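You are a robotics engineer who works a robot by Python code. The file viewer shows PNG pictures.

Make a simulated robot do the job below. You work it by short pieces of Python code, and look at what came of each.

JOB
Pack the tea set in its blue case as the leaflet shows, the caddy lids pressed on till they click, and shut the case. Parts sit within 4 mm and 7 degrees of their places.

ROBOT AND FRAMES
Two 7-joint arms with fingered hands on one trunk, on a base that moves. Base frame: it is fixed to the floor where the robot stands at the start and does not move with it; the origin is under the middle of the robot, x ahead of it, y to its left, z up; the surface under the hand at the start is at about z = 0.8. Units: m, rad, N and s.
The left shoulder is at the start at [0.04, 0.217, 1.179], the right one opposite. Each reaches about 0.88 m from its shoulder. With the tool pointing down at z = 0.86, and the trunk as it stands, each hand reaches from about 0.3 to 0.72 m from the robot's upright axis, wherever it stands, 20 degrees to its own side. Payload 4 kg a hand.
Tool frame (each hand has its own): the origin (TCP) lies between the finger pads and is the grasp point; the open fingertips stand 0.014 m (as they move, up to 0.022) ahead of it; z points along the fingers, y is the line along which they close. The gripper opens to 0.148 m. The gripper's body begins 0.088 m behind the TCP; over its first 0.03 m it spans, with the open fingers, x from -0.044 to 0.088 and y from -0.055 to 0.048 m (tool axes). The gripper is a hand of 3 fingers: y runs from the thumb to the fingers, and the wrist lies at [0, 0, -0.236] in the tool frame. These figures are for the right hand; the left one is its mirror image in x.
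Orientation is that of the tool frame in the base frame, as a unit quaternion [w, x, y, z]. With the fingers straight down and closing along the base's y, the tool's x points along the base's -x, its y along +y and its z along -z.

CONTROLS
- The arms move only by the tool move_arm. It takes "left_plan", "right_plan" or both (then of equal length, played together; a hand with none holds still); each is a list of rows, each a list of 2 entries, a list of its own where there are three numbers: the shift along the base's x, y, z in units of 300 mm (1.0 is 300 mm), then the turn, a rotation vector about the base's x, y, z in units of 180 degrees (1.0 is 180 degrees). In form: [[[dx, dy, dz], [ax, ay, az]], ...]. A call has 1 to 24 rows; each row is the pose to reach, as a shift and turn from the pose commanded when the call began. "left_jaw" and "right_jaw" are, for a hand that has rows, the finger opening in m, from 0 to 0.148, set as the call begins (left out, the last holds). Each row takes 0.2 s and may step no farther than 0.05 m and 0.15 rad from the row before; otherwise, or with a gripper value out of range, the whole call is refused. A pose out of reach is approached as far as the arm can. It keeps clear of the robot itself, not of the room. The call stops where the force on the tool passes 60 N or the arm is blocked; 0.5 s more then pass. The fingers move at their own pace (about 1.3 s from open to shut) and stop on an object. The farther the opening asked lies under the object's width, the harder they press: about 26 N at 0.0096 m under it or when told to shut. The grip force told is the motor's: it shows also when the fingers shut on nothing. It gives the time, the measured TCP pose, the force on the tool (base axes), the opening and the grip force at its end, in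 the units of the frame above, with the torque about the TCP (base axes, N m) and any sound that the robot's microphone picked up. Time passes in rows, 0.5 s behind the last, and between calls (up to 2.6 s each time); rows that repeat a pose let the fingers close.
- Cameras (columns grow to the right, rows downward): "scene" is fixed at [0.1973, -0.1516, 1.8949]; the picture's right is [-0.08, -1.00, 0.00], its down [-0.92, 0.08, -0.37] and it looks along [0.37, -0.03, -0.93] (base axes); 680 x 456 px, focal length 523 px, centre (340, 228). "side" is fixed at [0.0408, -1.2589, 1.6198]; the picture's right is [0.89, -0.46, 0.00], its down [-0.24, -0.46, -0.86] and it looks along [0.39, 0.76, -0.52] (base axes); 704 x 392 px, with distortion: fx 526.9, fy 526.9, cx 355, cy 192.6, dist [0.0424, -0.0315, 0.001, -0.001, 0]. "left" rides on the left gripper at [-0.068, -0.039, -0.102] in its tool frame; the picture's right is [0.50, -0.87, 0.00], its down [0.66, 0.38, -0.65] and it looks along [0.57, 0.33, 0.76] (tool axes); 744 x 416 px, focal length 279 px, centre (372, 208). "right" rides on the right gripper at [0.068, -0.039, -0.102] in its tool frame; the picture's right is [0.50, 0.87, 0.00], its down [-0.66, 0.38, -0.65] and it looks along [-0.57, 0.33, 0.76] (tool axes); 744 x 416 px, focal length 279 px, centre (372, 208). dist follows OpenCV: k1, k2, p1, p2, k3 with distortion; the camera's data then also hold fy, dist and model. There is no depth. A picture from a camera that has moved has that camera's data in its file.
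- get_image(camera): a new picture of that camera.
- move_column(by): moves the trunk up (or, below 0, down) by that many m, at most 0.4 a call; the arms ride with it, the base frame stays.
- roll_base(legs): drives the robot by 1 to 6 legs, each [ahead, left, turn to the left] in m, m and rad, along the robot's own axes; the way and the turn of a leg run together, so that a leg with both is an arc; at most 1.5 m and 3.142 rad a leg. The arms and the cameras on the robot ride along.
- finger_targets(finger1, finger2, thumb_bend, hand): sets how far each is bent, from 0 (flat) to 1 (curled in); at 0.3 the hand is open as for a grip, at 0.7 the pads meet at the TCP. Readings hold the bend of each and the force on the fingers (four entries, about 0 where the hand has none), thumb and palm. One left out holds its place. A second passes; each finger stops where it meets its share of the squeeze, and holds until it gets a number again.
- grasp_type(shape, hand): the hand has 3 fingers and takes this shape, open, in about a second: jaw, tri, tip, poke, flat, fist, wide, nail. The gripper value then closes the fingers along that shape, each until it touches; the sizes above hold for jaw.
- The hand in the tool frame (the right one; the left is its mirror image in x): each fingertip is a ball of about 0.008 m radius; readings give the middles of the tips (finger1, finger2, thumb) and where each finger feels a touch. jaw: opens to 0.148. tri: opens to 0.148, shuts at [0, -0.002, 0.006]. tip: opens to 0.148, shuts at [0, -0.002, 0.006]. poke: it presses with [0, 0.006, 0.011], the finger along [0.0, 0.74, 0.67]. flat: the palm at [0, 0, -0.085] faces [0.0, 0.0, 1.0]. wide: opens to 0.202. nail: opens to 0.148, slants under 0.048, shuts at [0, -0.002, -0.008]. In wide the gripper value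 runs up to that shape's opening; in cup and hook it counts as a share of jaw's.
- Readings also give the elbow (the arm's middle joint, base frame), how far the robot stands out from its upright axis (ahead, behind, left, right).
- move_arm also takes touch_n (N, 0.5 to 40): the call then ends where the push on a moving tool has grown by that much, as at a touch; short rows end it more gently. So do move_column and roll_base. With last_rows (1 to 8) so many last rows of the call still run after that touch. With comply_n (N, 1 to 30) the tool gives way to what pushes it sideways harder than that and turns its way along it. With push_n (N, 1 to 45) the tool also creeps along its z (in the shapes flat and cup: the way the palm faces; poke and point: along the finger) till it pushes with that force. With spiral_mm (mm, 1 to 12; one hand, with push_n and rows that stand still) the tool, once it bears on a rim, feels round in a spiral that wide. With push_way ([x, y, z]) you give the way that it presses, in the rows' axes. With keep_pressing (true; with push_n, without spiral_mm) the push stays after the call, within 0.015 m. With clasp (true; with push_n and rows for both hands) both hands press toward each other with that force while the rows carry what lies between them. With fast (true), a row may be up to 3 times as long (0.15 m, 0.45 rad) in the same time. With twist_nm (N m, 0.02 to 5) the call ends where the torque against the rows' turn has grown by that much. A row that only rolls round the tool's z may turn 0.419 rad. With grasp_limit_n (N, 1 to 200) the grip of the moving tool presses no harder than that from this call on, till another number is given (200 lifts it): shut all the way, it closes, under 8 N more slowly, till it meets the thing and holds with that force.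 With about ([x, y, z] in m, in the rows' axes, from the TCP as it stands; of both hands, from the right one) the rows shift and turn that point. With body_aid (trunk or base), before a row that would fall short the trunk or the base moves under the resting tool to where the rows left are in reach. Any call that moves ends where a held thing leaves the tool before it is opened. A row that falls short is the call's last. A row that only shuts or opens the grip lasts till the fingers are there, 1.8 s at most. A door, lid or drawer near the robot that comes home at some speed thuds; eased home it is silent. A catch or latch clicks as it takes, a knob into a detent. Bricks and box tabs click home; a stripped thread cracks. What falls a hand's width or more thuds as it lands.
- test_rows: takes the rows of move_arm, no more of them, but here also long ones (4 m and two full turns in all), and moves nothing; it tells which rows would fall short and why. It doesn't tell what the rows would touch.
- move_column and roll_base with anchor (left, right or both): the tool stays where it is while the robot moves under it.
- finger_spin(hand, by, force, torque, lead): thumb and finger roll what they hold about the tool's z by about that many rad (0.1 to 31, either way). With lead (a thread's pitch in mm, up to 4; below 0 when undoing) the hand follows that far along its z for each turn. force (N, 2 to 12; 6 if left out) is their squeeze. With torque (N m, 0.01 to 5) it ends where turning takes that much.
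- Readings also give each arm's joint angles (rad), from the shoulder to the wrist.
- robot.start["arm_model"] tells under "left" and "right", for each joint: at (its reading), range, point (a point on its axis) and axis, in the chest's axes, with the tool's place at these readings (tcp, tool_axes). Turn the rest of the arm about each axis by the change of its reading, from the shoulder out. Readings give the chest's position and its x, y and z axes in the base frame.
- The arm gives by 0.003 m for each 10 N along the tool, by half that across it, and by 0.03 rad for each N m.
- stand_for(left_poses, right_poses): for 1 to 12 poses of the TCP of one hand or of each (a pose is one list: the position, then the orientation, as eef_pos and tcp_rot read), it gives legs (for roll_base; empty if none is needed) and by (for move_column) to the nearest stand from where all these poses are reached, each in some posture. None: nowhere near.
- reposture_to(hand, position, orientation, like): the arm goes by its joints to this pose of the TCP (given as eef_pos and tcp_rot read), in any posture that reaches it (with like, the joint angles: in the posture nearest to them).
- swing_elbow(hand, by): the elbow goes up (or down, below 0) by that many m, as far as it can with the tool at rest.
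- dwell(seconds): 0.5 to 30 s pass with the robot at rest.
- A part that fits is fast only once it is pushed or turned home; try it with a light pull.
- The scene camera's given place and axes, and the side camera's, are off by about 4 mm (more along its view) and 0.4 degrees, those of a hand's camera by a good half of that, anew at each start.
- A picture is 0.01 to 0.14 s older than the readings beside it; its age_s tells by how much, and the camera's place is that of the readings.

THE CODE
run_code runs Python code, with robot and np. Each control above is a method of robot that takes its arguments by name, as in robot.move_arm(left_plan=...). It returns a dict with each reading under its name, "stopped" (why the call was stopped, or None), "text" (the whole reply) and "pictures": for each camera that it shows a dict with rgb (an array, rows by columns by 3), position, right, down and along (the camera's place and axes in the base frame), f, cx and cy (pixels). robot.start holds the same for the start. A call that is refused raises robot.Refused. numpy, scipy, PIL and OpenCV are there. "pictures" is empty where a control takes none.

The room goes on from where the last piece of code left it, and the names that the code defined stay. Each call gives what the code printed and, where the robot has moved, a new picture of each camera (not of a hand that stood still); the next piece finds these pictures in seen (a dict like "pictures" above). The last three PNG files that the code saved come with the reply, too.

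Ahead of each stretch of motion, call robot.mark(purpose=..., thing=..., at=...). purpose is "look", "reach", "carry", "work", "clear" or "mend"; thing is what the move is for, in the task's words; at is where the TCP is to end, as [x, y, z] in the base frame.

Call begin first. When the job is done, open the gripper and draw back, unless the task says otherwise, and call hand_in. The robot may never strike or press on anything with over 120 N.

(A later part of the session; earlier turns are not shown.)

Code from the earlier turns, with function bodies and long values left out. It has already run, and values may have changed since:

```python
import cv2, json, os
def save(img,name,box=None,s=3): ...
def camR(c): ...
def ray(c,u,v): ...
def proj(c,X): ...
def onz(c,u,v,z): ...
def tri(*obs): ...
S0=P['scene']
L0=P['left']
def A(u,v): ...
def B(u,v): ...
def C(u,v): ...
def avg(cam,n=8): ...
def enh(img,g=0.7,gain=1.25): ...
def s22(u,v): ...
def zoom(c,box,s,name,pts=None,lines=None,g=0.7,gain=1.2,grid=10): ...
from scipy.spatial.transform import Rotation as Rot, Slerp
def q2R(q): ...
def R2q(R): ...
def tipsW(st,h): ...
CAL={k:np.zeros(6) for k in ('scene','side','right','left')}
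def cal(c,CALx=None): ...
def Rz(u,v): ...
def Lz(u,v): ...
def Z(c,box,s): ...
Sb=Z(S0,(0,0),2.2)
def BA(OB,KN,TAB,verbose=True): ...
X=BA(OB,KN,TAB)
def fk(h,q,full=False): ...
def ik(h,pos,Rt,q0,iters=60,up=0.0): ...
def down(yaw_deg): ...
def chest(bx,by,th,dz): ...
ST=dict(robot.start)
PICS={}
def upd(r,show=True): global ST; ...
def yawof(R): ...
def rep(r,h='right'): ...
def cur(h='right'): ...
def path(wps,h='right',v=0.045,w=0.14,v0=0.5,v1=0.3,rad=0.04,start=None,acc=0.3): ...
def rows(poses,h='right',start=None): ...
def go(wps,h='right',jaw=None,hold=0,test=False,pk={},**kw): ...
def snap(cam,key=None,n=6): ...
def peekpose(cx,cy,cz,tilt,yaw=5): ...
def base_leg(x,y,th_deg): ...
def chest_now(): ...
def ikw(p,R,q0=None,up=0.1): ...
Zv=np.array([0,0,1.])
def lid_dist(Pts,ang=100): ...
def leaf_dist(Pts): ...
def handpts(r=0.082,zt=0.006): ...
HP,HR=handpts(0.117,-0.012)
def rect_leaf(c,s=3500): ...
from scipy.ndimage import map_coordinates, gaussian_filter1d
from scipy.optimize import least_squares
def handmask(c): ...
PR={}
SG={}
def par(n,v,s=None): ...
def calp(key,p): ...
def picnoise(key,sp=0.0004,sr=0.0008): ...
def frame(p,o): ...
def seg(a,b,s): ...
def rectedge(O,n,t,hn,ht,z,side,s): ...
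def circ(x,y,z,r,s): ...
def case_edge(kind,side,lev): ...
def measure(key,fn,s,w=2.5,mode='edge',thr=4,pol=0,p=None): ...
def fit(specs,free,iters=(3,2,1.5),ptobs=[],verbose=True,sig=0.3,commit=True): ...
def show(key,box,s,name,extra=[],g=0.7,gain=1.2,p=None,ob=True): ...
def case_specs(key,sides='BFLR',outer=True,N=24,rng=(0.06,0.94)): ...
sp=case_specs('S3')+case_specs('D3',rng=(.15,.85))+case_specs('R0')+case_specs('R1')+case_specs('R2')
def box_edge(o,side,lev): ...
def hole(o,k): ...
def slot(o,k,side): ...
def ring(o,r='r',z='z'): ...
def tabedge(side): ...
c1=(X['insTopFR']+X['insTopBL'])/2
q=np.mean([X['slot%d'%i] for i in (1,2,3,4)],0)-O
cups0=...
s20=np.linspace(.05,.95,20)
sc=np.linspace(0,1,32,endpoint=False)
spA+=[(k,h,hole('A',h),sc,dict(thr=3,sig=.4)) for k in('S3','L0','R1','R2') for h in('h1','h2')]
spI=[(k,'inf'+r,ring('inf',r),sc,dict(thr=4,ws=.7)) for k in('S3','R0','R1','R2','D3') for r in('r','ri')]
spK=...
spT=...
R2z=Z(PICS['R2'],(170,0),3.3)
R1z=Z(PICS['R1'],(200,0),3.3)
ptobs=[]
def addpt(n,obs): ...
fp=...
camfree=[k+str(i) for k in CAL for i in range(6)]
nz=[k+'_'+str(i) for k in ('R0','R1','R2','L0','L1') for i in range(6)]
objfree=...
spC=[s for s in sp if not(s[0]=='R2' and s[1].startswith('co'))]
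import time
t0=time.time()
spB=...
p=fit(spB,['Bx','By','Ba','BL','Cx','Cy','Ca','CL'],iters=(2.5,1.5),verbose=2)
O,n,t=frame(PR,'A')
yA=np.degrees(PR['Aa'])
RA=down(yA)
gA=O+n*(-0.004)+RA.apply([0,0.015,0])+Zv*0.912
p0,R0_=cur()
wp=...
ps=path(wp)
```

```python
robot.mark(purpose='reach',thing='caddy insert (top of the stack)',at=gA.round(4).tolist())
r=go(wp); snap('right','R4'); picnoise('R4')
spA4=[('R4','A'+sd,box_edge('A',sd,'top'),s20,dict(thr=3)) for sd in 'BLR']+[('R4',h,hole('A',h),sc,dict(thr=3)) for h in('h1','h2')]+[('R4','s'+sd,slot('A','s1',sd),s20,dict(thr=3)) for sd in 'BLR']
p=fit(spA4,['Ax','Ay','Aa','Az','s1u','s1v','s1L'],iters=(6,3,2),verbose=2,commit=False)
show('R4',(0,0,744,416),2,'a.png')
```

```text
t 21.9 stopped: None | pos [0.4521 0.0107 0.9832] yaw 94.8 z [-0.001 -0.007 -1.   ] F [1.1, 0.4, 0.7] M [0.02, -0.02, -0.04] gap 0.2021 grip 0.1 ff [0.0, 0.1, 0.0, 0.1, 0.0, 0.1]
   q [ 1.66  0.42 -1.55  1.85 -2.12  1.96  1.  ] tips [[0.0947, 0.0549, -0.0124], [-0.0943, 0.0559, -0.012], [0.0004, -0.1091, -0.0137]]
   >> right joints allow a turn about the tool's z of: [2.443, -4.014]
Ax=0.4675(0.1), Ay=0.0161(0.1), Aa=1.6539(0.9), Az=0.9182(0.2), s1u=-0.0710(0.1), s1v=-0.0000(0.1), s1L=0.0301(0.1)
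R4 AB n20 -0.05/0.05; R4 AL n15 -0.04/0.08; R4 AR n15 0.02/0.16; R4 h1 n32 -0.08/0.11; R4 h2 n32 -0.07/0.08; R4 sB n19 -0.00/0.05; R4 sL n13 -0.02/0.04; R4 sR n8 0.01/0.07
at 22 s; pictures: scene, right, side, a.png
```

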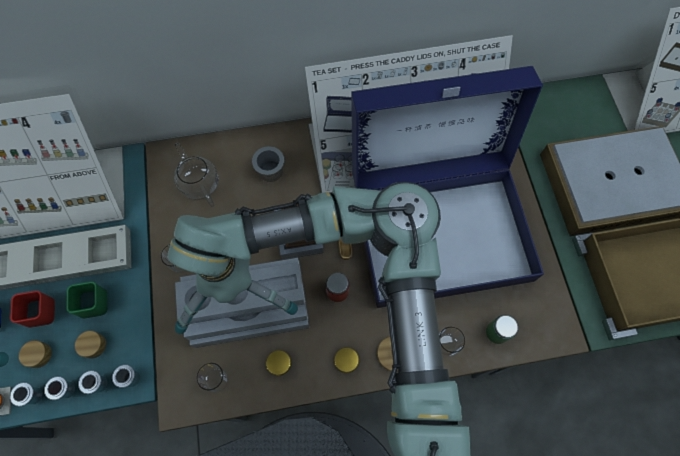

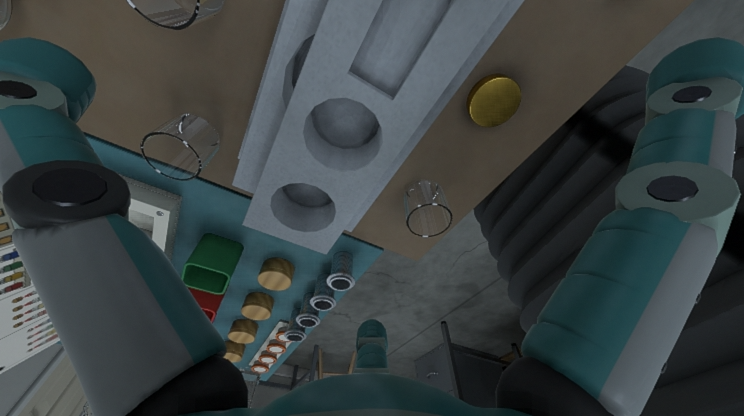

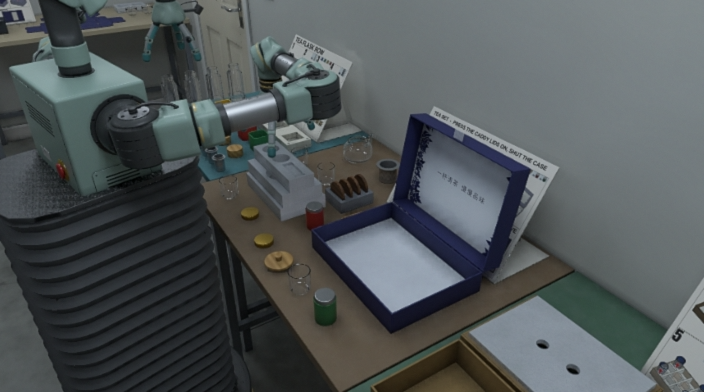

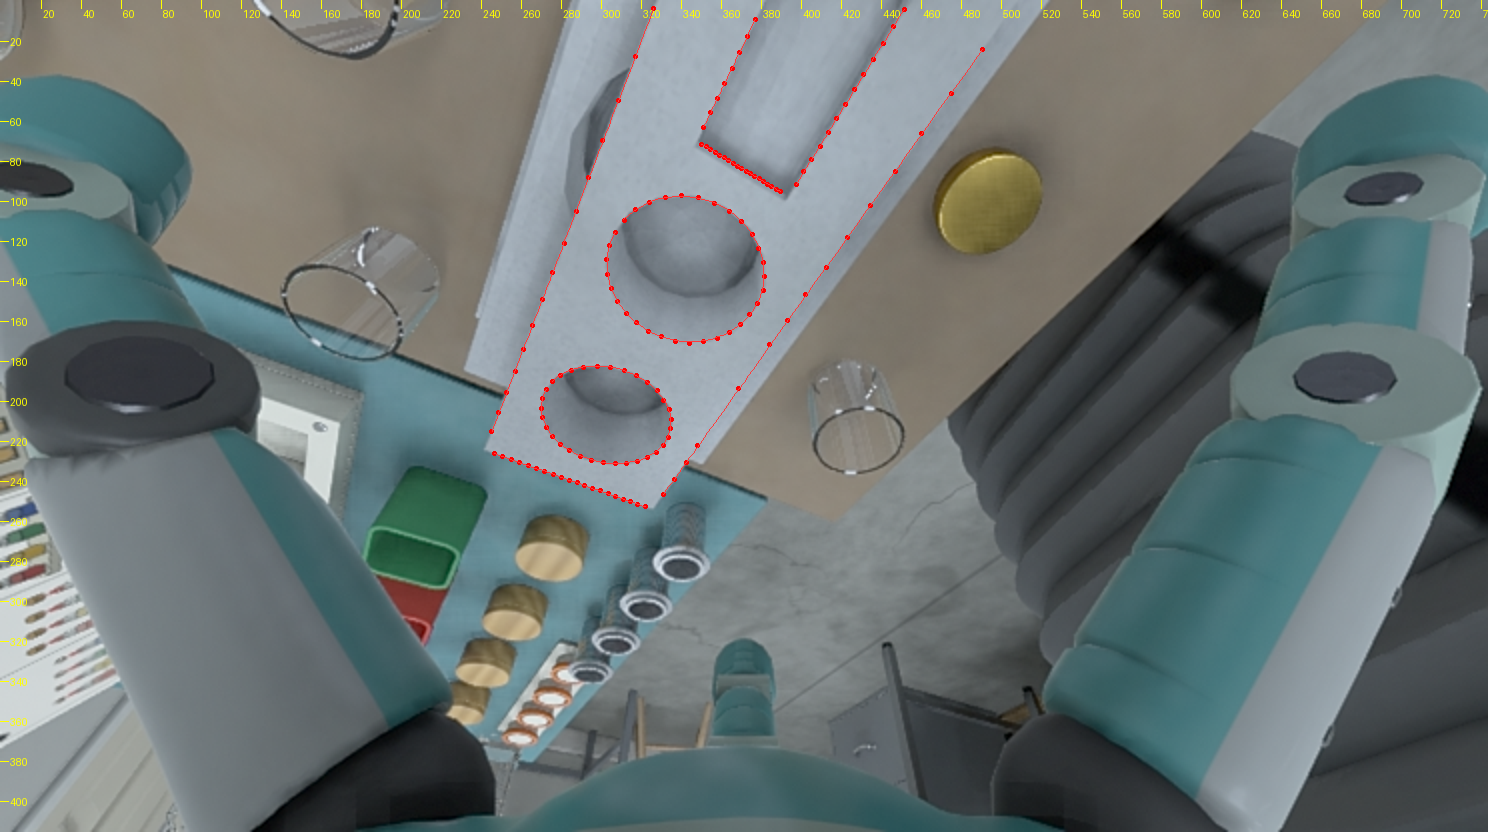

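```python
spA=[s for s in spA if not(s[0]=='L0' and s[1]=='AL')]
sp4=spA4+[('R4',o,ring(o),sc,dict(mode='dark',thr=5)) for o in('k1','k2')]+[('R4','TF',tabedge('F'),np.linspace(.02,.5,30),dict(thr=2))]
PR['s1u']=p['s1u']; PR['s1L']=p['s1L']; PR['s1v']=0
nz=[k+'_'+str(i) for k in ('R0','R1','R2','R4','L0','L1') for i in range(6)]
ALLSP=spC+spA+spI+spK+spT+sp4
p=fit(ALLSP,camfree+nz+objfree+fp+['s1u','s1L'],iters=(3.5,2,1.5),ptobs=ptobs,verbose=1)
print({k:np.round([p[k+'_'+str(i)]*1000 for i in range(6)],2) for k in ('R0','R1','R2','R4','L0','L1')})
for k in ('R0','R1','R2','R3','R4'):
    c=PICS[k]; cc=calp(k,PR); pp_=np.array(c['st']['right_eef_pos']); R=q2R(c['st']['right_tcp_rot'])
    print(k,R.inv().apply(c['position']-pp_)*1000,R.inv().apply(cc['position']-pp_)*1000,R.inv().apply(cc['right']),R.inv().apply(cc['along']))
```

```text
scene0=0.0028(1.6), scene1=0.0012(1.6), scene2=-0.0006(1.4), scene3=-0.0069(1.4), scene4=0.0040(1.4), scene5=0.0064(1.2), side0=0.0026(1.9), side1=0.0005(1.9), side2=-0.0021(2.0), side3=-0.0042(1.3), side4=0.0021(1.4), side5=0.0015(1.3), right0=0.0003(0.4), right1=-0.0001(0.5), right2=-0.0028(0.7), right3=0.0027(0.7), right4=0.0011(0.9), right5=0.0003(1.2), left0=-0.0016(0.9), left1=0.0010(0.9), left2=-0.0046(0.9), left3=-0.0017(1.7), left4=-0.0015(1.9), left5=0.0018(1.3), zt=0.7997(0.5), cx=0.5754(0.5), cy=-0.4186(0.5), ca=0.0790(1.4), cW=0.2409(0.4), cL=0.3411(0.5), cz=0.8553(0.6), cf=0.8047(0.6), Ax=0.4679(0.4), Ay=0.0150(0.5), Aa=1.6538(1.5), AW=0.2386(0.6), AL=0.0751(0.2), Az=0.9208(0.6), Tx=0.2340(0.6), Ta=0.0870(1.3), infx=0.7845(0.7), infy=-0.0445(0.7), infz=0.8536(0.7), infr=0.0361(0.2), infri=0.0253(0.1), h1u=0.0781(0.3), h1v=-0.0001(0.1), h1r=0.0251(0.1), h2u=0.0080(0.2), h2v=0.0000(0.1), h2r=0.0252(0.1), k1x=0.3225(0.5), k1y=0.0848(0.5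), k1z=0.8566(0.6), k1r=0.0246(0.1), k2x=0.5764(0.6), k2y=0.1617(0.7), k2z=0.8563(0.7), k2r=0.0246(0.1), k3x=0.6096(0.6), k3y=0.0291(0.7), k3z=0.8558(0.8), k3r=0.0246(0.1), k4x=0.3505(0.5), k4y=-0.3905(0.5), k4z=0.8560(0.7), k4r=0.0245(0.2), s1u=-0.0710(0.2), s1L=0.0301(0.1)
{'R0': array([ 0.07, -0.5 ,  0.23,  0.9 ,  0.33, -0.61]), 'R1': array([-0.05,  0.08,  0.36, -0.19, -0.72,  0.97]), 'R2': array([-0.06,  0.16, -0.17, -0.15,  0.31, -0.29]), 'R4': array([ 0.05,  0.26, -0.46, -0.45,  0.13, -0.05]), 'L0': array([-0.1 , -0.15, -0.1 ,  0.31, -0.13, -0.05]), 'L1': array([ 0.04,  0.18,  0.04, -0.38,  0.07,  0.12])}
R0 [  67.3  -39.2 -103.7] [  69.3051  -39.9473 -105.2667] [ 0.4998  0.8661 -0.0024] [-0.5642  0.3276  0.7578]
R1 [  67.8368  -40.8677 -103.1788] [  69.3188  -41.4611 -105.0359] [ 0.5001  0.866  -0.0006] [-0.5649  0.3267  0.7577]
R2 [  68.8645  -39.4168 -102.0174] [  70.5957  -40.1637 -104.3119] [ 0.4999  0.8661 -0.0019] [-0.5659  0.3283  0.7564]
R3 [  68.6128  -40.2019 -102.688 ] [  70.38    -40.8944 -104.7601] [ 0.5005  0.8657 -0.0001] [-0.5645  0.3264  0.7582]
R4 [  67.8255  -40.3727 -101.3964] [  69.7083  -41.0654 -103.9907] [0.5001 0.8659 0.0004] [-0.5643  0.3256  0.7585]
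at 22 s; pictures: none, as the robot has not moved
```

```python
O,n,t=frame(PR,'A'); yA=np.degrees(PR['Aa']); RA=down(yA)
gA=O+n*(-0.004)+RA.apply([0,0.015,0])+Zv*0.912
r=go([(gA,RA)],jaw=0.130,pk=dict(v=0.025))
print(r['text'])
```

```text
t 23.5 stopped: None | pos [0.454  0.0093 0.9119] yaw 94.8 z [ 0.  0. -1.] F [-0.3, 0.5, 0.8] M [-0.01, -0.03, -0.01] gap 0.1325 grip 8.8 ff [0.1, 0.1, 0.0, 0.0, 0.0, 0.0]
   q [ 1.52  0.42 -1.61  1.85 -2.22  1.85  1.06] tips [[0.0592, 0.0332, 0.0074], [-0.0589, 0.0341, 0.0071], [0.0006, -0.0753, 0.0062]]
   >> right joints allow a turn about the tool's z of: [2.443, -4.189]
time_s: 23.5
left_eef_pos: [0.2833, 0.3748, 1.1524]
left_tcp_rot: [-0.001, -0.315, 0.949, -0.001]
left_wrist_force: [0.2, -1.0, 0.2]
left_moment: [-0.03, 0.06, -0.01]
left_finger_gap: 0.1479
left_grasp_force: 0.1
left_shape: jaw
left_bend: [0.3, 0.3, 0.3]
left_finger forces: [0.0, 0.0, 0.1, 0.0, 0.1, 0.0]
left_fingertips: [[-0.071, 0.0415, 0.0059], [0.0711, 0.0407, 0.0062], [-0.0004, -0.0822, 0.006]]
left_joint angles: [2.274, 1.045, -1.798, 1.901, -1.951, 2.295, -1.185]
left_elbow: [0.0422, 0.4963, 1.3102]
right_eef_pos: [0.454, 0.0093, 0.9119]
right_tcp_rot: [0.0, 0.736, -0.677, 0.0]
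right_wrist_force: [-0.3, 0.5, 0.8]
right_moment: [-0.01, -0.03, -0.01]
right_finger_gap: 0.1325
right_grasp_force: 8.8
right_shape: wide
right_bend: [0.37, 0.37, 0.32]
right_finger forces: [0.1, 0.1, 0.0, 0.0, 0.0, 0.0]
right_fingertips: [[0.0592, 0.0332, 0.0074], [-0.0589, 0.0341, 0.0071], [0.0006, -0.0753, 0.0062]]
right_joint angles: [1.525, 0.422, -1.606, 1.854, -2.217, 1.854, 1.056]
right_elbow: [0.4655, -0.273, 1.1626]
right joints allow a turn about the tool's z of: [2.443, -4.189]
trunk travel left (down, up): [-0.35, 0.156]
robot x, y, heading: [-0.0022, -0.0566, 0.291]
stands out: [0.543, 0.276, 0.592, 0.396]
chest position: [0.0011, -0.0563, 1.1799]
chest axes: [[0.9575, 0.2885, -0.0043], [-0.2885, 0.9575, -0.0011], [0.0038, 0.0023, 1.0]]
at 24 s; pictures: scene, right, side
```

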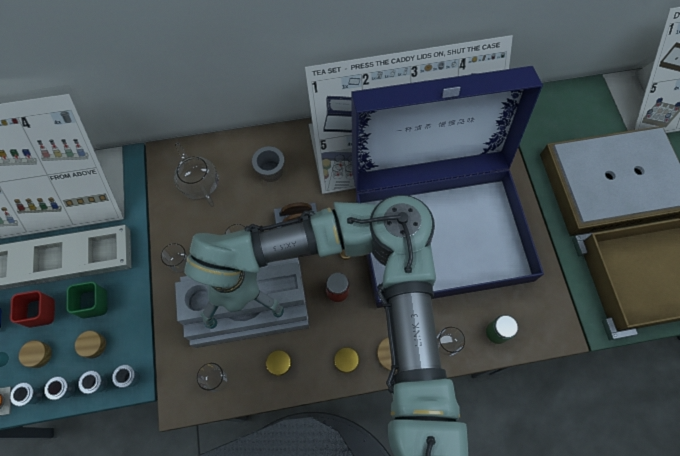

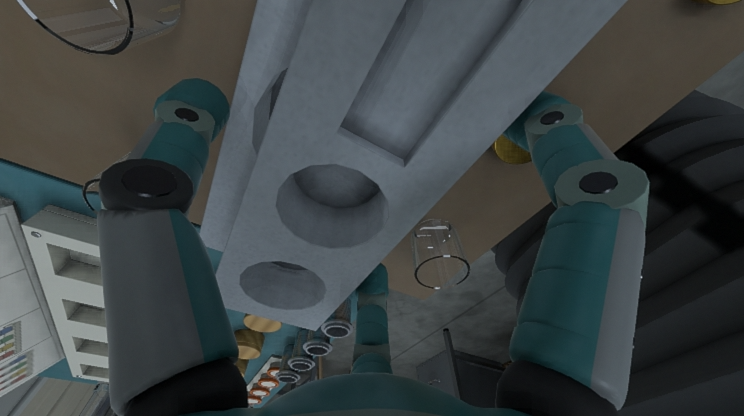

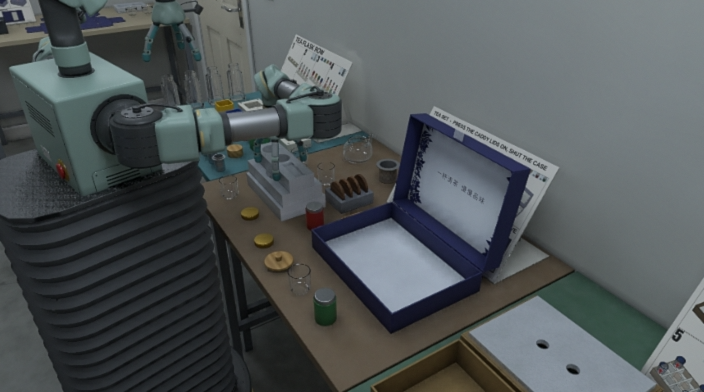

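```python
def grip(jaw,limit=None,n=1,**kw):
    a=dict(right_plan=[[[0,0,0],[0,0,0]]]*n,right_jaw=jaw)
    if limit: a['grasp_limit_n']=limit
    return upd(robot.move_arm(**a,**kw))
r=grip(0.0,15); print(ST['right_bend'])
snap('right','R5')
```

```text
t 25.2 stopped: None | pos [0.454  0.0092 0.912 ] yaw 94.6 z [ 0.003  0.    -1.   ] F [0.9, 0.3, -0.9] M [-0.04, 0.01, 0.02] gap 0.0977 grip 12.8 ff [0.8, 0.0, 0.0, 0.0, 1.0, 0.1]
   q [ 1.53  0.42 -1.61  1.86 -2.22  1.85  1.06] tips [[0.0451, 0.0261, 0.0058], [-0.0505, 0.0294, 0.0065], [0.0002, -0.0628, 0.0061]]
   >> left_mean force: [0.09, 0.15, -0.16] | right_mean force: [0.23, 0.04, 0.07] | right_touch: [[0.0448, 0.0185, 0.0065], -, [-0.0007, -0.0547, 0.0039]] | right joints allow a turn about the tool's z of: [2.443, -4.189]
[0.46, 0.43, 0.42]
at 25 s; pictures: scene, right, side
```

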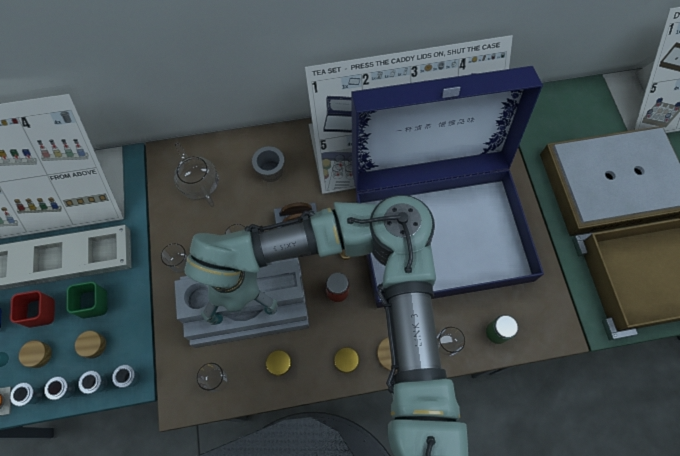

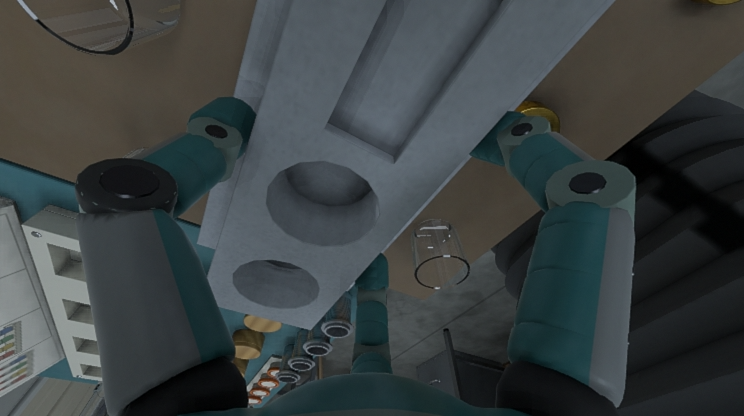

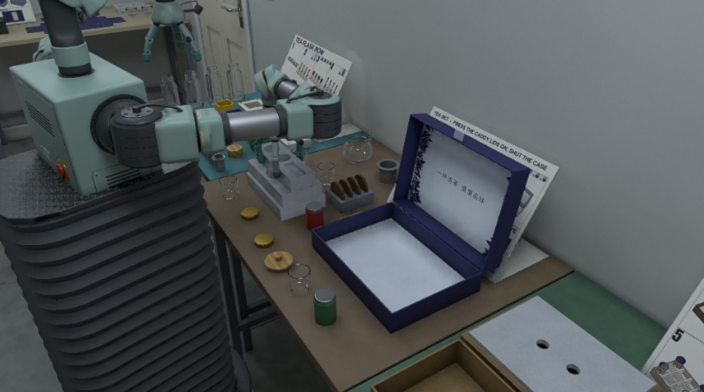

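```python
r=upd(robot.dwell(seconds=0.5)); print(ST['right_bend'])
c=snap('right','R5'); zoom(c,(0,0,744,416),2,'a.png',g=0.55,grid=50)
```

```text
t 25.7 stopped: None | pos [0.4541 0.0092 0.912 ] yaw 94.6 z [ 0.003  0.    -1.   ] F [0.2, 0.2, 0.5] M [0.0, 0.0, -0.01] gap 0.0808 grip 14.7 ff [10.5, 9.4, 0.0, 0.1, 19.9, 0.0]
   q [ 1.53  0.42 -1.61  1.86 -2.22  1.85  1.06] tips [[0.0297, 0.0255, 0.0041], [-0.032, 0.0248, 0.005], [-0.0001, -0.0581, 0.0058]]
   >> left_mean force: [0.19, -0.15, -0.05] | right_mean force: [0.24, 0.29, 0.29] | right_touch: [[0.0308, 0.0216, 0.0098], [-0.0331, 0.022, 0.0094], [0.0001, -0.0532, 0.006]]
[0.54, 0.52, 0.44]
at 26 s; pictures: scene, right, side, a.png
```

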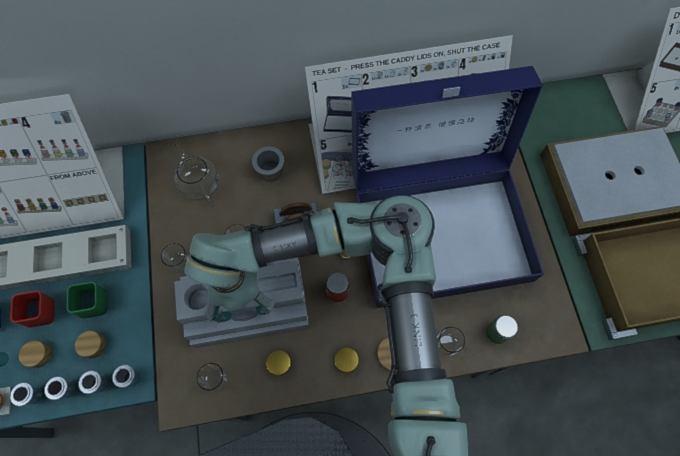

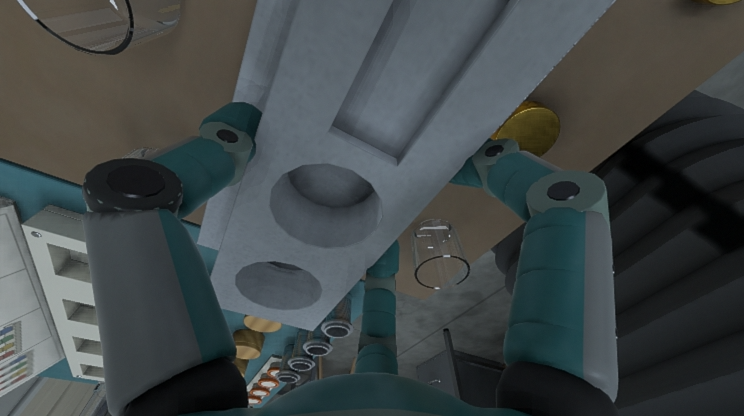

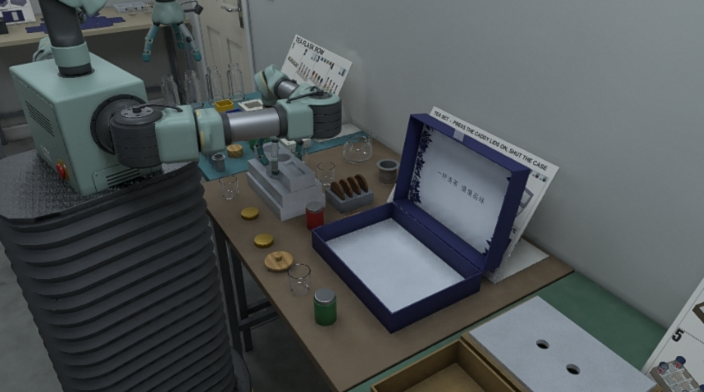

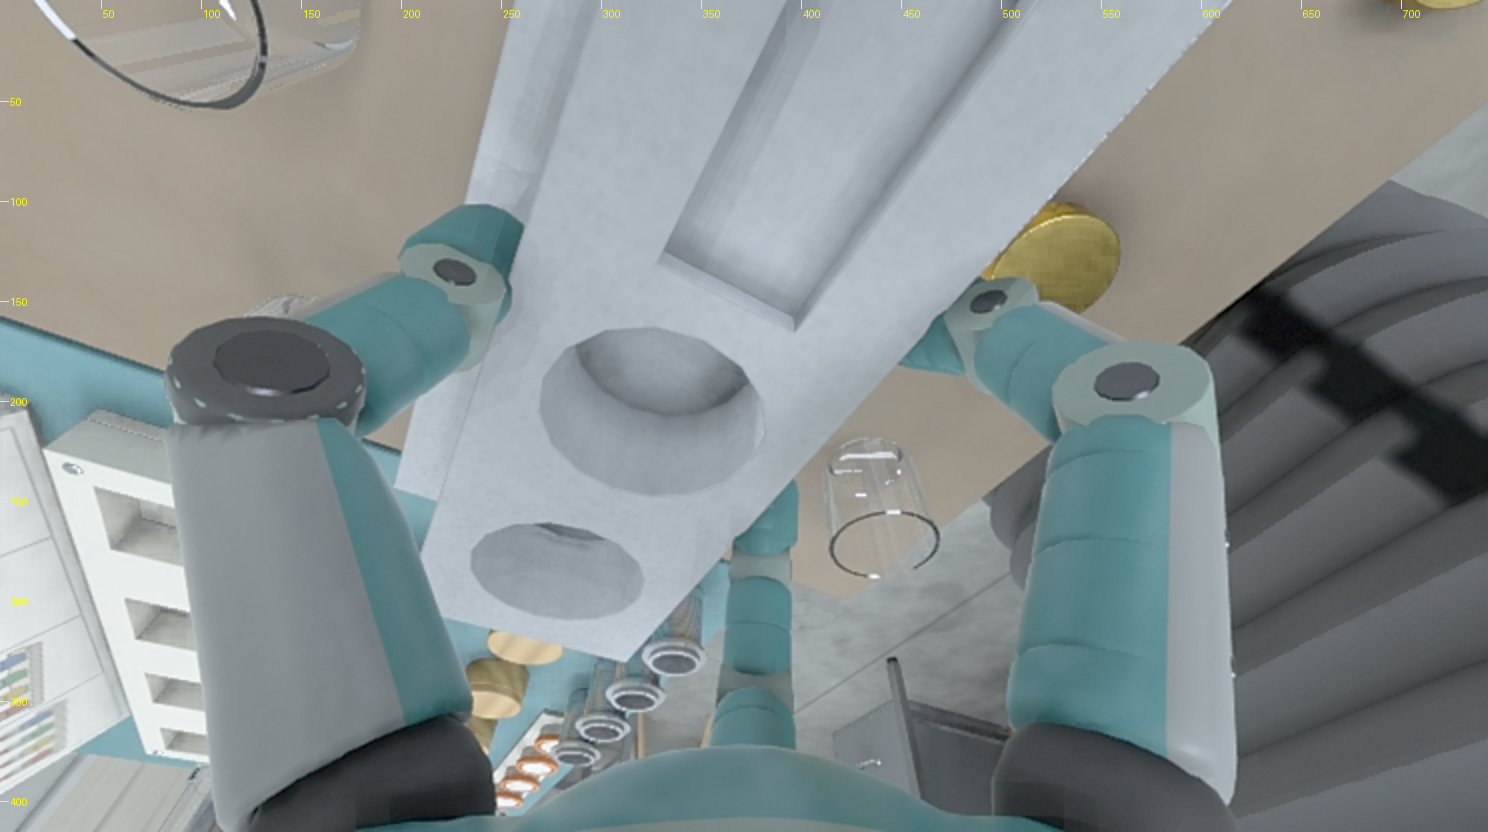

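```python
def fr3(p,o):
    R=Rot.from_rotvec([p.get(o+'rx',0),p.get(o+'ry',0),0])*Rot.from_euler('z',p[o+'a'])
    return np.array([p[o+'x'],p[o+'y'],p[o+'z']]),R
def box_edge(o,side,lev):
    def f(p,s):
        O,R=fr3(p,o); return O+R.apply(rectedge(np.zeros(3),np.array([1.,0,0]),np.array([0,1.,0]),p[o+'W']/2,p[o+'L']/2,-(p['ih'] if lev=='bot' else 0),side,s))
    return f
def hole(o,k,dz=None):
    def f(p,s):
        O,R=fr3(p,o); return O+R.apply(circ(p[k+'u'],p[k+'v'],-p[dz] if dz else 0,p[k+'r'],s))
    return f
def slot(o,k,side):
    def f(p,s):
        O,R=fr3(p,o); return O+R.apply(rectedge(np.array([p[k+'u'],p[k+'v'],0]),np.array([1.,0,0]),np.array([0,1.,0]),p[k+'W']/2,p[k+'L']/2,0,side,s))
    return f
def setpose(o,O,R):
    a=np.arctan2(*R.apply([1,0,0])[[1,0]]); rv=(R*Rot.from_euler('z',-a)).as_rotvec()
    for k,v in zip(('x','y','z','a','rx','ry'),(*O,a,rv[0],rv[1])): PR[o+k]=float(v)
def tcp_of(key):
    """noise-poor TCP pose from the picture's camera data"""
    c=PICS[key]; Rc=Rot.from_matrix(camR(c)); R=Rc*MOUNT_R.inv(); return np.array(c['position'])-R.apply(MOUNT_P),R
ks=['R0','R1','R2','R3','R4','R5']
MOUNT_P=np.mean([q2R(PICS[k]['st']['right_tcp_rot']).inv().apply(PICS[k]['position']-PICS[k]['st']['right_eef_pos']) for k in ks],0)
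MOUNT_R=Rot.concatenate([q2R(PICS[k]['st']['right_tcp_rot']).inv()*Rot.from_matrix(camR(PICS[k])) for k in ks]).mean(); print(MOUNT_P)
def A_specs(k): return [(k,'A'+sd,box_edge('A',sd,'top'),np.linspace(.03,.97,30),dict(thr=2.5)) for sd in 'BLR']+[(k,h,hole('A',h),sc,dict(thr=2.5,sig=.5)) for h in('h1','h2')]+[(k,'s'+sd,slot('A','s1',sd),s20,dict(thr=2.5)) for sd in 'BLR']
par('Arx',0,0.05);par('Ary',0,0.05); PR['Ax']+=0.003
A6=['Ax','Ay','Az','Aa','Arx','Ary']
p=fit(A_specs('R5'),A6,iters=(7,4,2),verbose=2); show('R5',(0,0,744,416),2,'a.png',g=.55)
def inhand(o,key):
    O,R=fr3(PR,o); pt,Rt=tcp_of(key); return Rt.inv().apply(O-pt),Rt.inv()*R
def tcp_for(ih,O,R):
    Rt=R*ih[1].inv(); return np.array(O)-Rt.apply(ih[0]),Rt
IH=inhand('A','R5'); print(IH[0],IH[1].as_rotvec())
```

```text
[ 0.068  -0.0402 -0.1026]
Ax=0.4713(0.0), Ay=0.0151(0.1), Az=0.9213(0.1), Aa=1.6596(0.8), Arx=0.0097(1.2), Ary=-0.0103(4.4)
R5 AB n12 -0.13/0.19; R5 AL n15 0.15/0.23; R5 AR n4 -0.03/0.03; R5 h1 n21 0.39/0.34; R5 h2 n24 -0.03/0.71; R5 sB n19 -0.05/0.05; R5 sL n14 -0.13/0.20; R5 sR n10 0.09/0.02
[-0.0042 -0.0169 -0.0092] [0.01   3.1324 0.0136]
at 26 s; pictures: a.png
```

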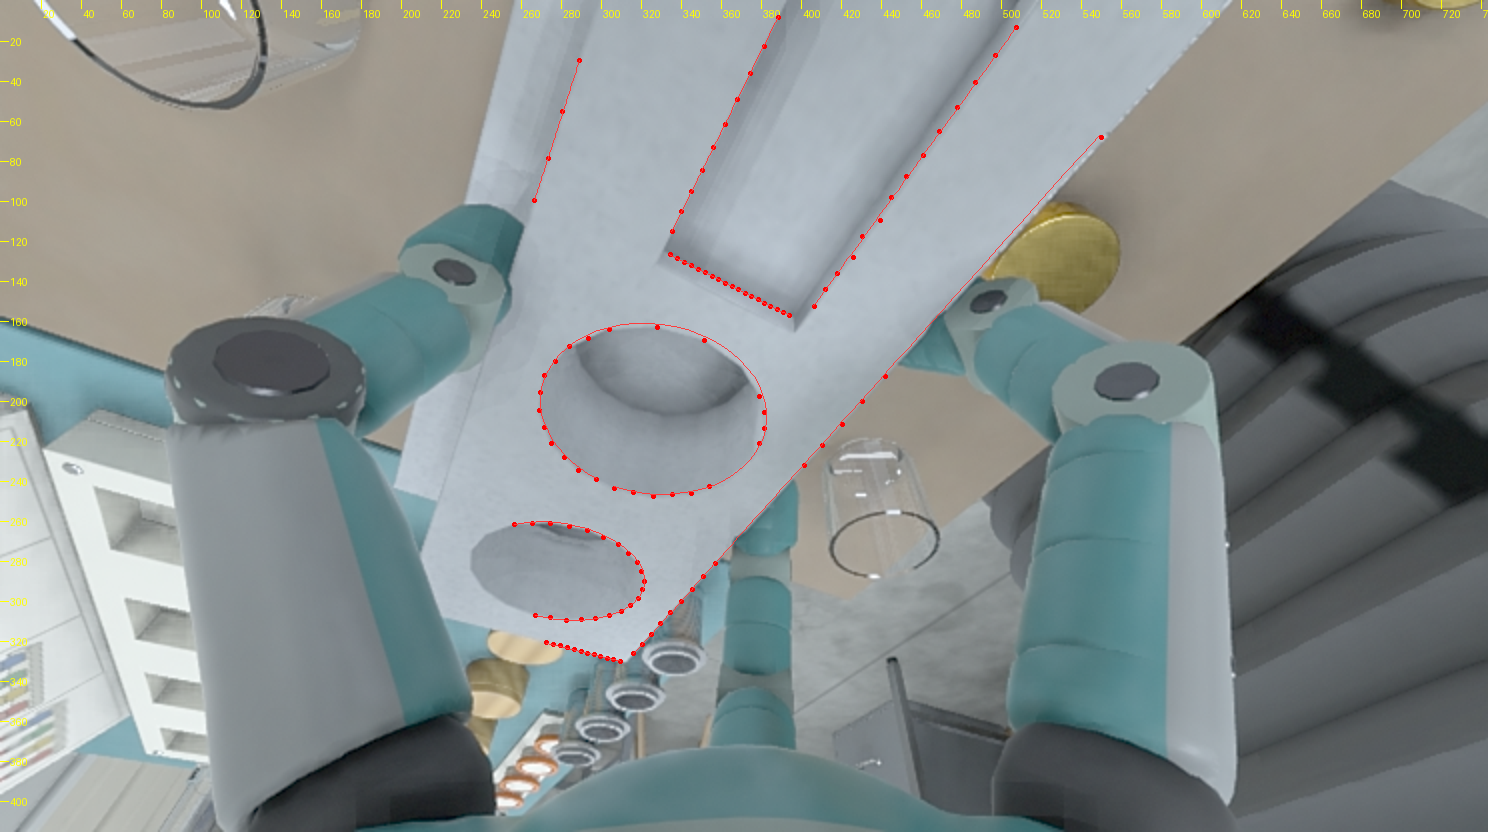

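```python
def A_specs(k): return [(k,'A'+sd,box_edge('A',sd,'top'),np.linspace(.03,.97,30),dict(thr=2.5)) for sd in 'BLR']+[(k,h,hole('A',h),sc,dict(thr=2.5,sig=.5)) for h in('h1','h2')]+[(k,'s'+sd,slot('A','s1',sd),s20,dict(thr=2.5)) for sd in 'LR']
p=fit(A_specs('R5'),A6,iters=(3,2),verbose=2); IH=inhand('A','R5'); print(IH[0],IH[1].as_rotvec())
def casept(u,v,z):
    O,n,t=frame(PR,'c'); return O+n*u+t*v+Zv*z
def caseR(): return Rot.from_euler('z',PR['ca'])
def incase(Pw):
    O,n,t=frame(PR,'c'); d=np.array(Pw)-O; return np.array([d@n,d@t,Pw[2]])
ph,Rh=tcp_for(IH,casept(0,-0.035,0.905),caseR()); p0,R0_=cur()
wp=[(p0+[0,0,0.055],R0_,0.03),(ph+[-0.012,0.03,0.06],Rh,0.04),(ph,Rh)]
go(wp,test=True)
robot.mark(purpose='carry',thing='caddy insert',at=(ph-[0,0,0.06]).round(4).tolist())
r=go(wp,hold=2); snap('right','R6')
```

```text
Ax=0.4711(0.1), Ay=0.0165(0.2), Az=0.9208(0.1), Aa=1.6613(0.8), Arx=0.0053(1.4), Ary=-0.0007(4.7)
R5 AB n12 -0.04/0.10; R5 AL n13 0.11/0.17; R5 AR n4 -0.32/0.31; R5 h1 n21 0.06/0.22; R5 h2 n28 -0.18/0.41; R5 sL n14 -0.15/0.10; R5 sR n10 0.10/0.09
[-0.0056 -0.0168 -0.0087] [ 0.0127  3.1361 -0.0019]
16 rows; every row is in reach
right fingertips at the last pose, as now bent (base frame): [[0.54, -0.415, 0.893], [0.603, -0.411, 0.892], [0.576, -0.496, 0.891]]
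t 30.1 stopped: None | pos [ 0.5705 -0.4386  0.8953] yaw 3.9 z [-0.006 -0.    -1.   ] F [0.2, 0.0, 0.3] M [-0.01, 0.01, -0.01] gap 0.08 grip 14.3 ff [11.9, 11.2, 0.1, 0.0, 22.9, 0.1]
   q [ 1.39  1.31 -1.48  1.54 -2.17  1.79  1.46] tips [[0.0311, 0.0226, 0.005], [-0.0339, 0.0229, 0.0045], [0.0, -0.0613, 0.005]]
   >> left_mean force: [-0.07, -0.12, 0.03] | right_mean force: [0.01, 0.07, -0.24] | right_touch: [[0.0308, 0.0187, 0.0074], [-0.0352, 0.0196, 0.0099], [0.0006, -0.0558, 0.0044]] | right joints allow a turn about the tool's z of: [1.571, -4.538]
at 30 s; pictures: scene, right, side
```

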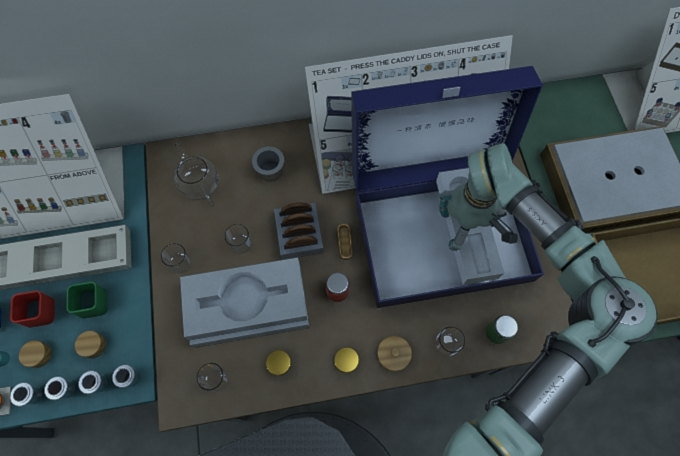

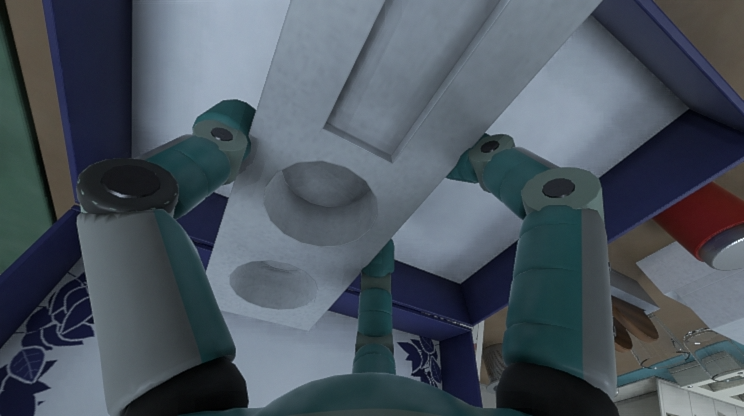

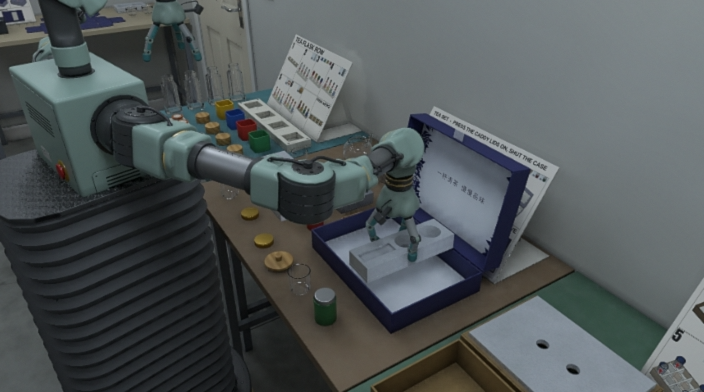

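```python
def handmask(c):
    m=np.zeros(c['rgb'].shape[:2],np.uint8)
    for pl in c.get('occ',[]): cv2.fillPoly(m,[np.array(pl,np.int32)],1)
    if c['name'] in('scene','side'):
        if 'right_eef_pos' in c['st'] and c.get('selfmask',True):
            pt=np.array(c['st']['right_eef_pos']); Rt=q2R(c['st']['right_tcp_rot']); cc=cal(c)
            for P3,rr in handballs(np.array(c['st']['right_fingertips']),True):
                Pw=pt+Rt.apply(P3); uv=proj(cc,Pw)[0]; cv2.circle(m,(int(uv[0]),int(uv[1])),int(c['f']*rr/((Pw-cc['position'])@cc['along']))+2,1,-1)
        return m
    h=c['name']; tips=np.array(c['st'][h+'_fingertips']); sg=1 if h=='right' else -1
    Rc=np.array([[.5,.866*sg,0],[-.655*sg,.378,-.655],[-.567*sg,.327,.756]]); pc=np.array([.0695*sg,-.0405,-.104])
    for P3,rr in handballs(tips):
        q=Rc@(P3-pc); cv2.circle(m,(int(372+279.2*q[0]/q[2]),int(208+279.2*q[1]/q[2])),int(279.2*rr*np.sqrt(np.linalg.norm(q))/q[2]**1.5)+2,1,-1)
    m[368:,230:520]=1
    return m
def handballs(tips,body=False):
    out=[]
    for t in tips:
        r=np.linalg.norm(t[:2]); u=t[:2]/r; rk=np.interp(r,[0.008,0.04,0.06,0.082,0.109],[0.048,0.058,0.063,0.062,0.068]); b=np.r_[u*0.036,-0.086]; k=np.r_[u*rk,-0.086+np.sqrt(0.05**2-(rk-0.036)**2)]
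        for f in np.linspace(0,1,20): out+=[(b+(k-b)*f,0.0105),(k+(t-k)*f,0.0095)]
    if body:
        out+=[(np.array([0,0,z]),r) for z,r in ((-.115,.052),(-.14,.045),(-.17,.04),(-.2,.055),(-.236,.075))]+[(np.array([.076,-.044,-.112]),.02),(np.array([.055,-.032,-.112]),.012)]
    return out
snap('scene','S6'); snap('side','D6'); PICS['R6'].pop('mask',None); picnoise('R6')
O,R=tcp_of('R6'); setpose('A',O+R.apply(IH[0]+[0,-0.003,0]),R*IH[1])
def occ_box(key,o,margin=0.003):
    O,R=fr3(PR,o); cs=np.array([[a*(PR[o+'W']/2+margin),b*(PR[o+'L']/2+margin),z] for a in(-1,1) for b in(-1,1) for z in(margin,-0.04-margin)])
    Pw=O+R.apply(cs); c=calp(key,PR); return cv2.convexHull(proj(c,Pw).astype(np.int32))[:,0].tolist()
PICS['R6c']=dict(PICS['R6']); PICS['R6c']['occ']=[[(285,0),(615,0),(315,335),(195,305)]]; picnoise('R6c')
spc=case_specs('R6c',outer=False,N=40,rng=(.02,.98))+[('R6c','coR',case_edge('o','R','top'),s20,dict(thr=5)),('R6c','coL',case_edge('o','L','top'),s20,dict(thr=5)),('R6c','citL',case_edge('i','L','top'),s20,dict(thr=2,ws=.6))]
p=fit(spc,['R6c_%d'%i for i in range(6)],iters=(3,2),verbose=3); show('R6c',(0,0,744,416),2,'a.png',g=.55)
for i in range(6): PR['R6_%d'%i]=PR['R6c_%d'%i]
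spa=A_specs('R6')+[('D6','AFb',box_edge('A','F','bot'),s20,dict(thr=5)),('D6','AFt',box_edge('A','F','top'),s20,dict(thr=3)),('S6','AFb',box_edge('A','F','bot'),s20,dict(thr=3)),('S6','AFt',box_edge('A','F','top'),s20,dict(thr=3)),('S6','ABt',box_edge('A','B','top'),s20,dict(thr=5))]
p=fit(spa,A6,iters=(4,2,1.5),verbose=2); show('R6',(0,0,744,416),2,'b.png',g=.55); show('S6',(400,150,550,310),6,'c.png')
def report_box(o):
    O,R=fr3(PR,o)
    for nm,a,b in (('BL',1,1),('BR',1,-1),('FL',-1,1),('FR',-1,-1)): print(nm,(incase(O+R.apply([a*PR[o+'W']/2,b*PR[o+'L']/2,-0.04]))*1000).round(1),end=' ')
    print('| half case',PR['cW']*500,PR['cL']*500,'yaw err',np.degrees(PR[o+'a']-PR['ca']))
report_box('A')
```

```text
R6c_0=-0.0003(0.2), R6c_1=-0.0003(0.2), R6c_2=-0.0004(0.1), R6c_3=0.0016(0.7), R6c_4=-0.0003(0.6), R6c_5=0.0004(0.7)
R6c ciB n11 0.69/0.04; R6c ciF n5 -0.04/0.01; R6c ciL n11 1.36/0.05; R6c ciR n19 1.54/0.08; R6c coR n10 -0.04/0.09; R6c coL n9 -0.13/0.11
Ax=0.5779(0.1), Ay=-0.4567(0.0), Az=0.9042(0.1), Aa=0.0677(0.9), Arx=-0.0145(3.2), Ary=-0.0036(0.7)
R6 AB n15 0.04/0.06; R6 AL n20 0.06/0.08; R6 AR n6 -0.19/0.04; R6 h1 n23 0.04/0.42; R6 h2 n29 0.46/0.41; R6 sL n9 -0.16/0.05; R6 sR n10 0.19/0.07; D6 AFb n19 0.12/0.03; D6 AFt n18 -0.16/0.02; S6 AFb n15 -1.08/0.21; S6 AFt n20 0.18/0.06; S6 ABt n3 0.23/0.05
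BL [119.3  -2.7 863.9] BR [118.4 -77.7 865. ] FL [-119.3    0.   863.3] FR [-120.1  -75.   864.4] | half case 120.4590669511856 170.5739049765106 yaw err -0.6445301601741716
at 30 s; pictures: a.png, b.png, c.png
```

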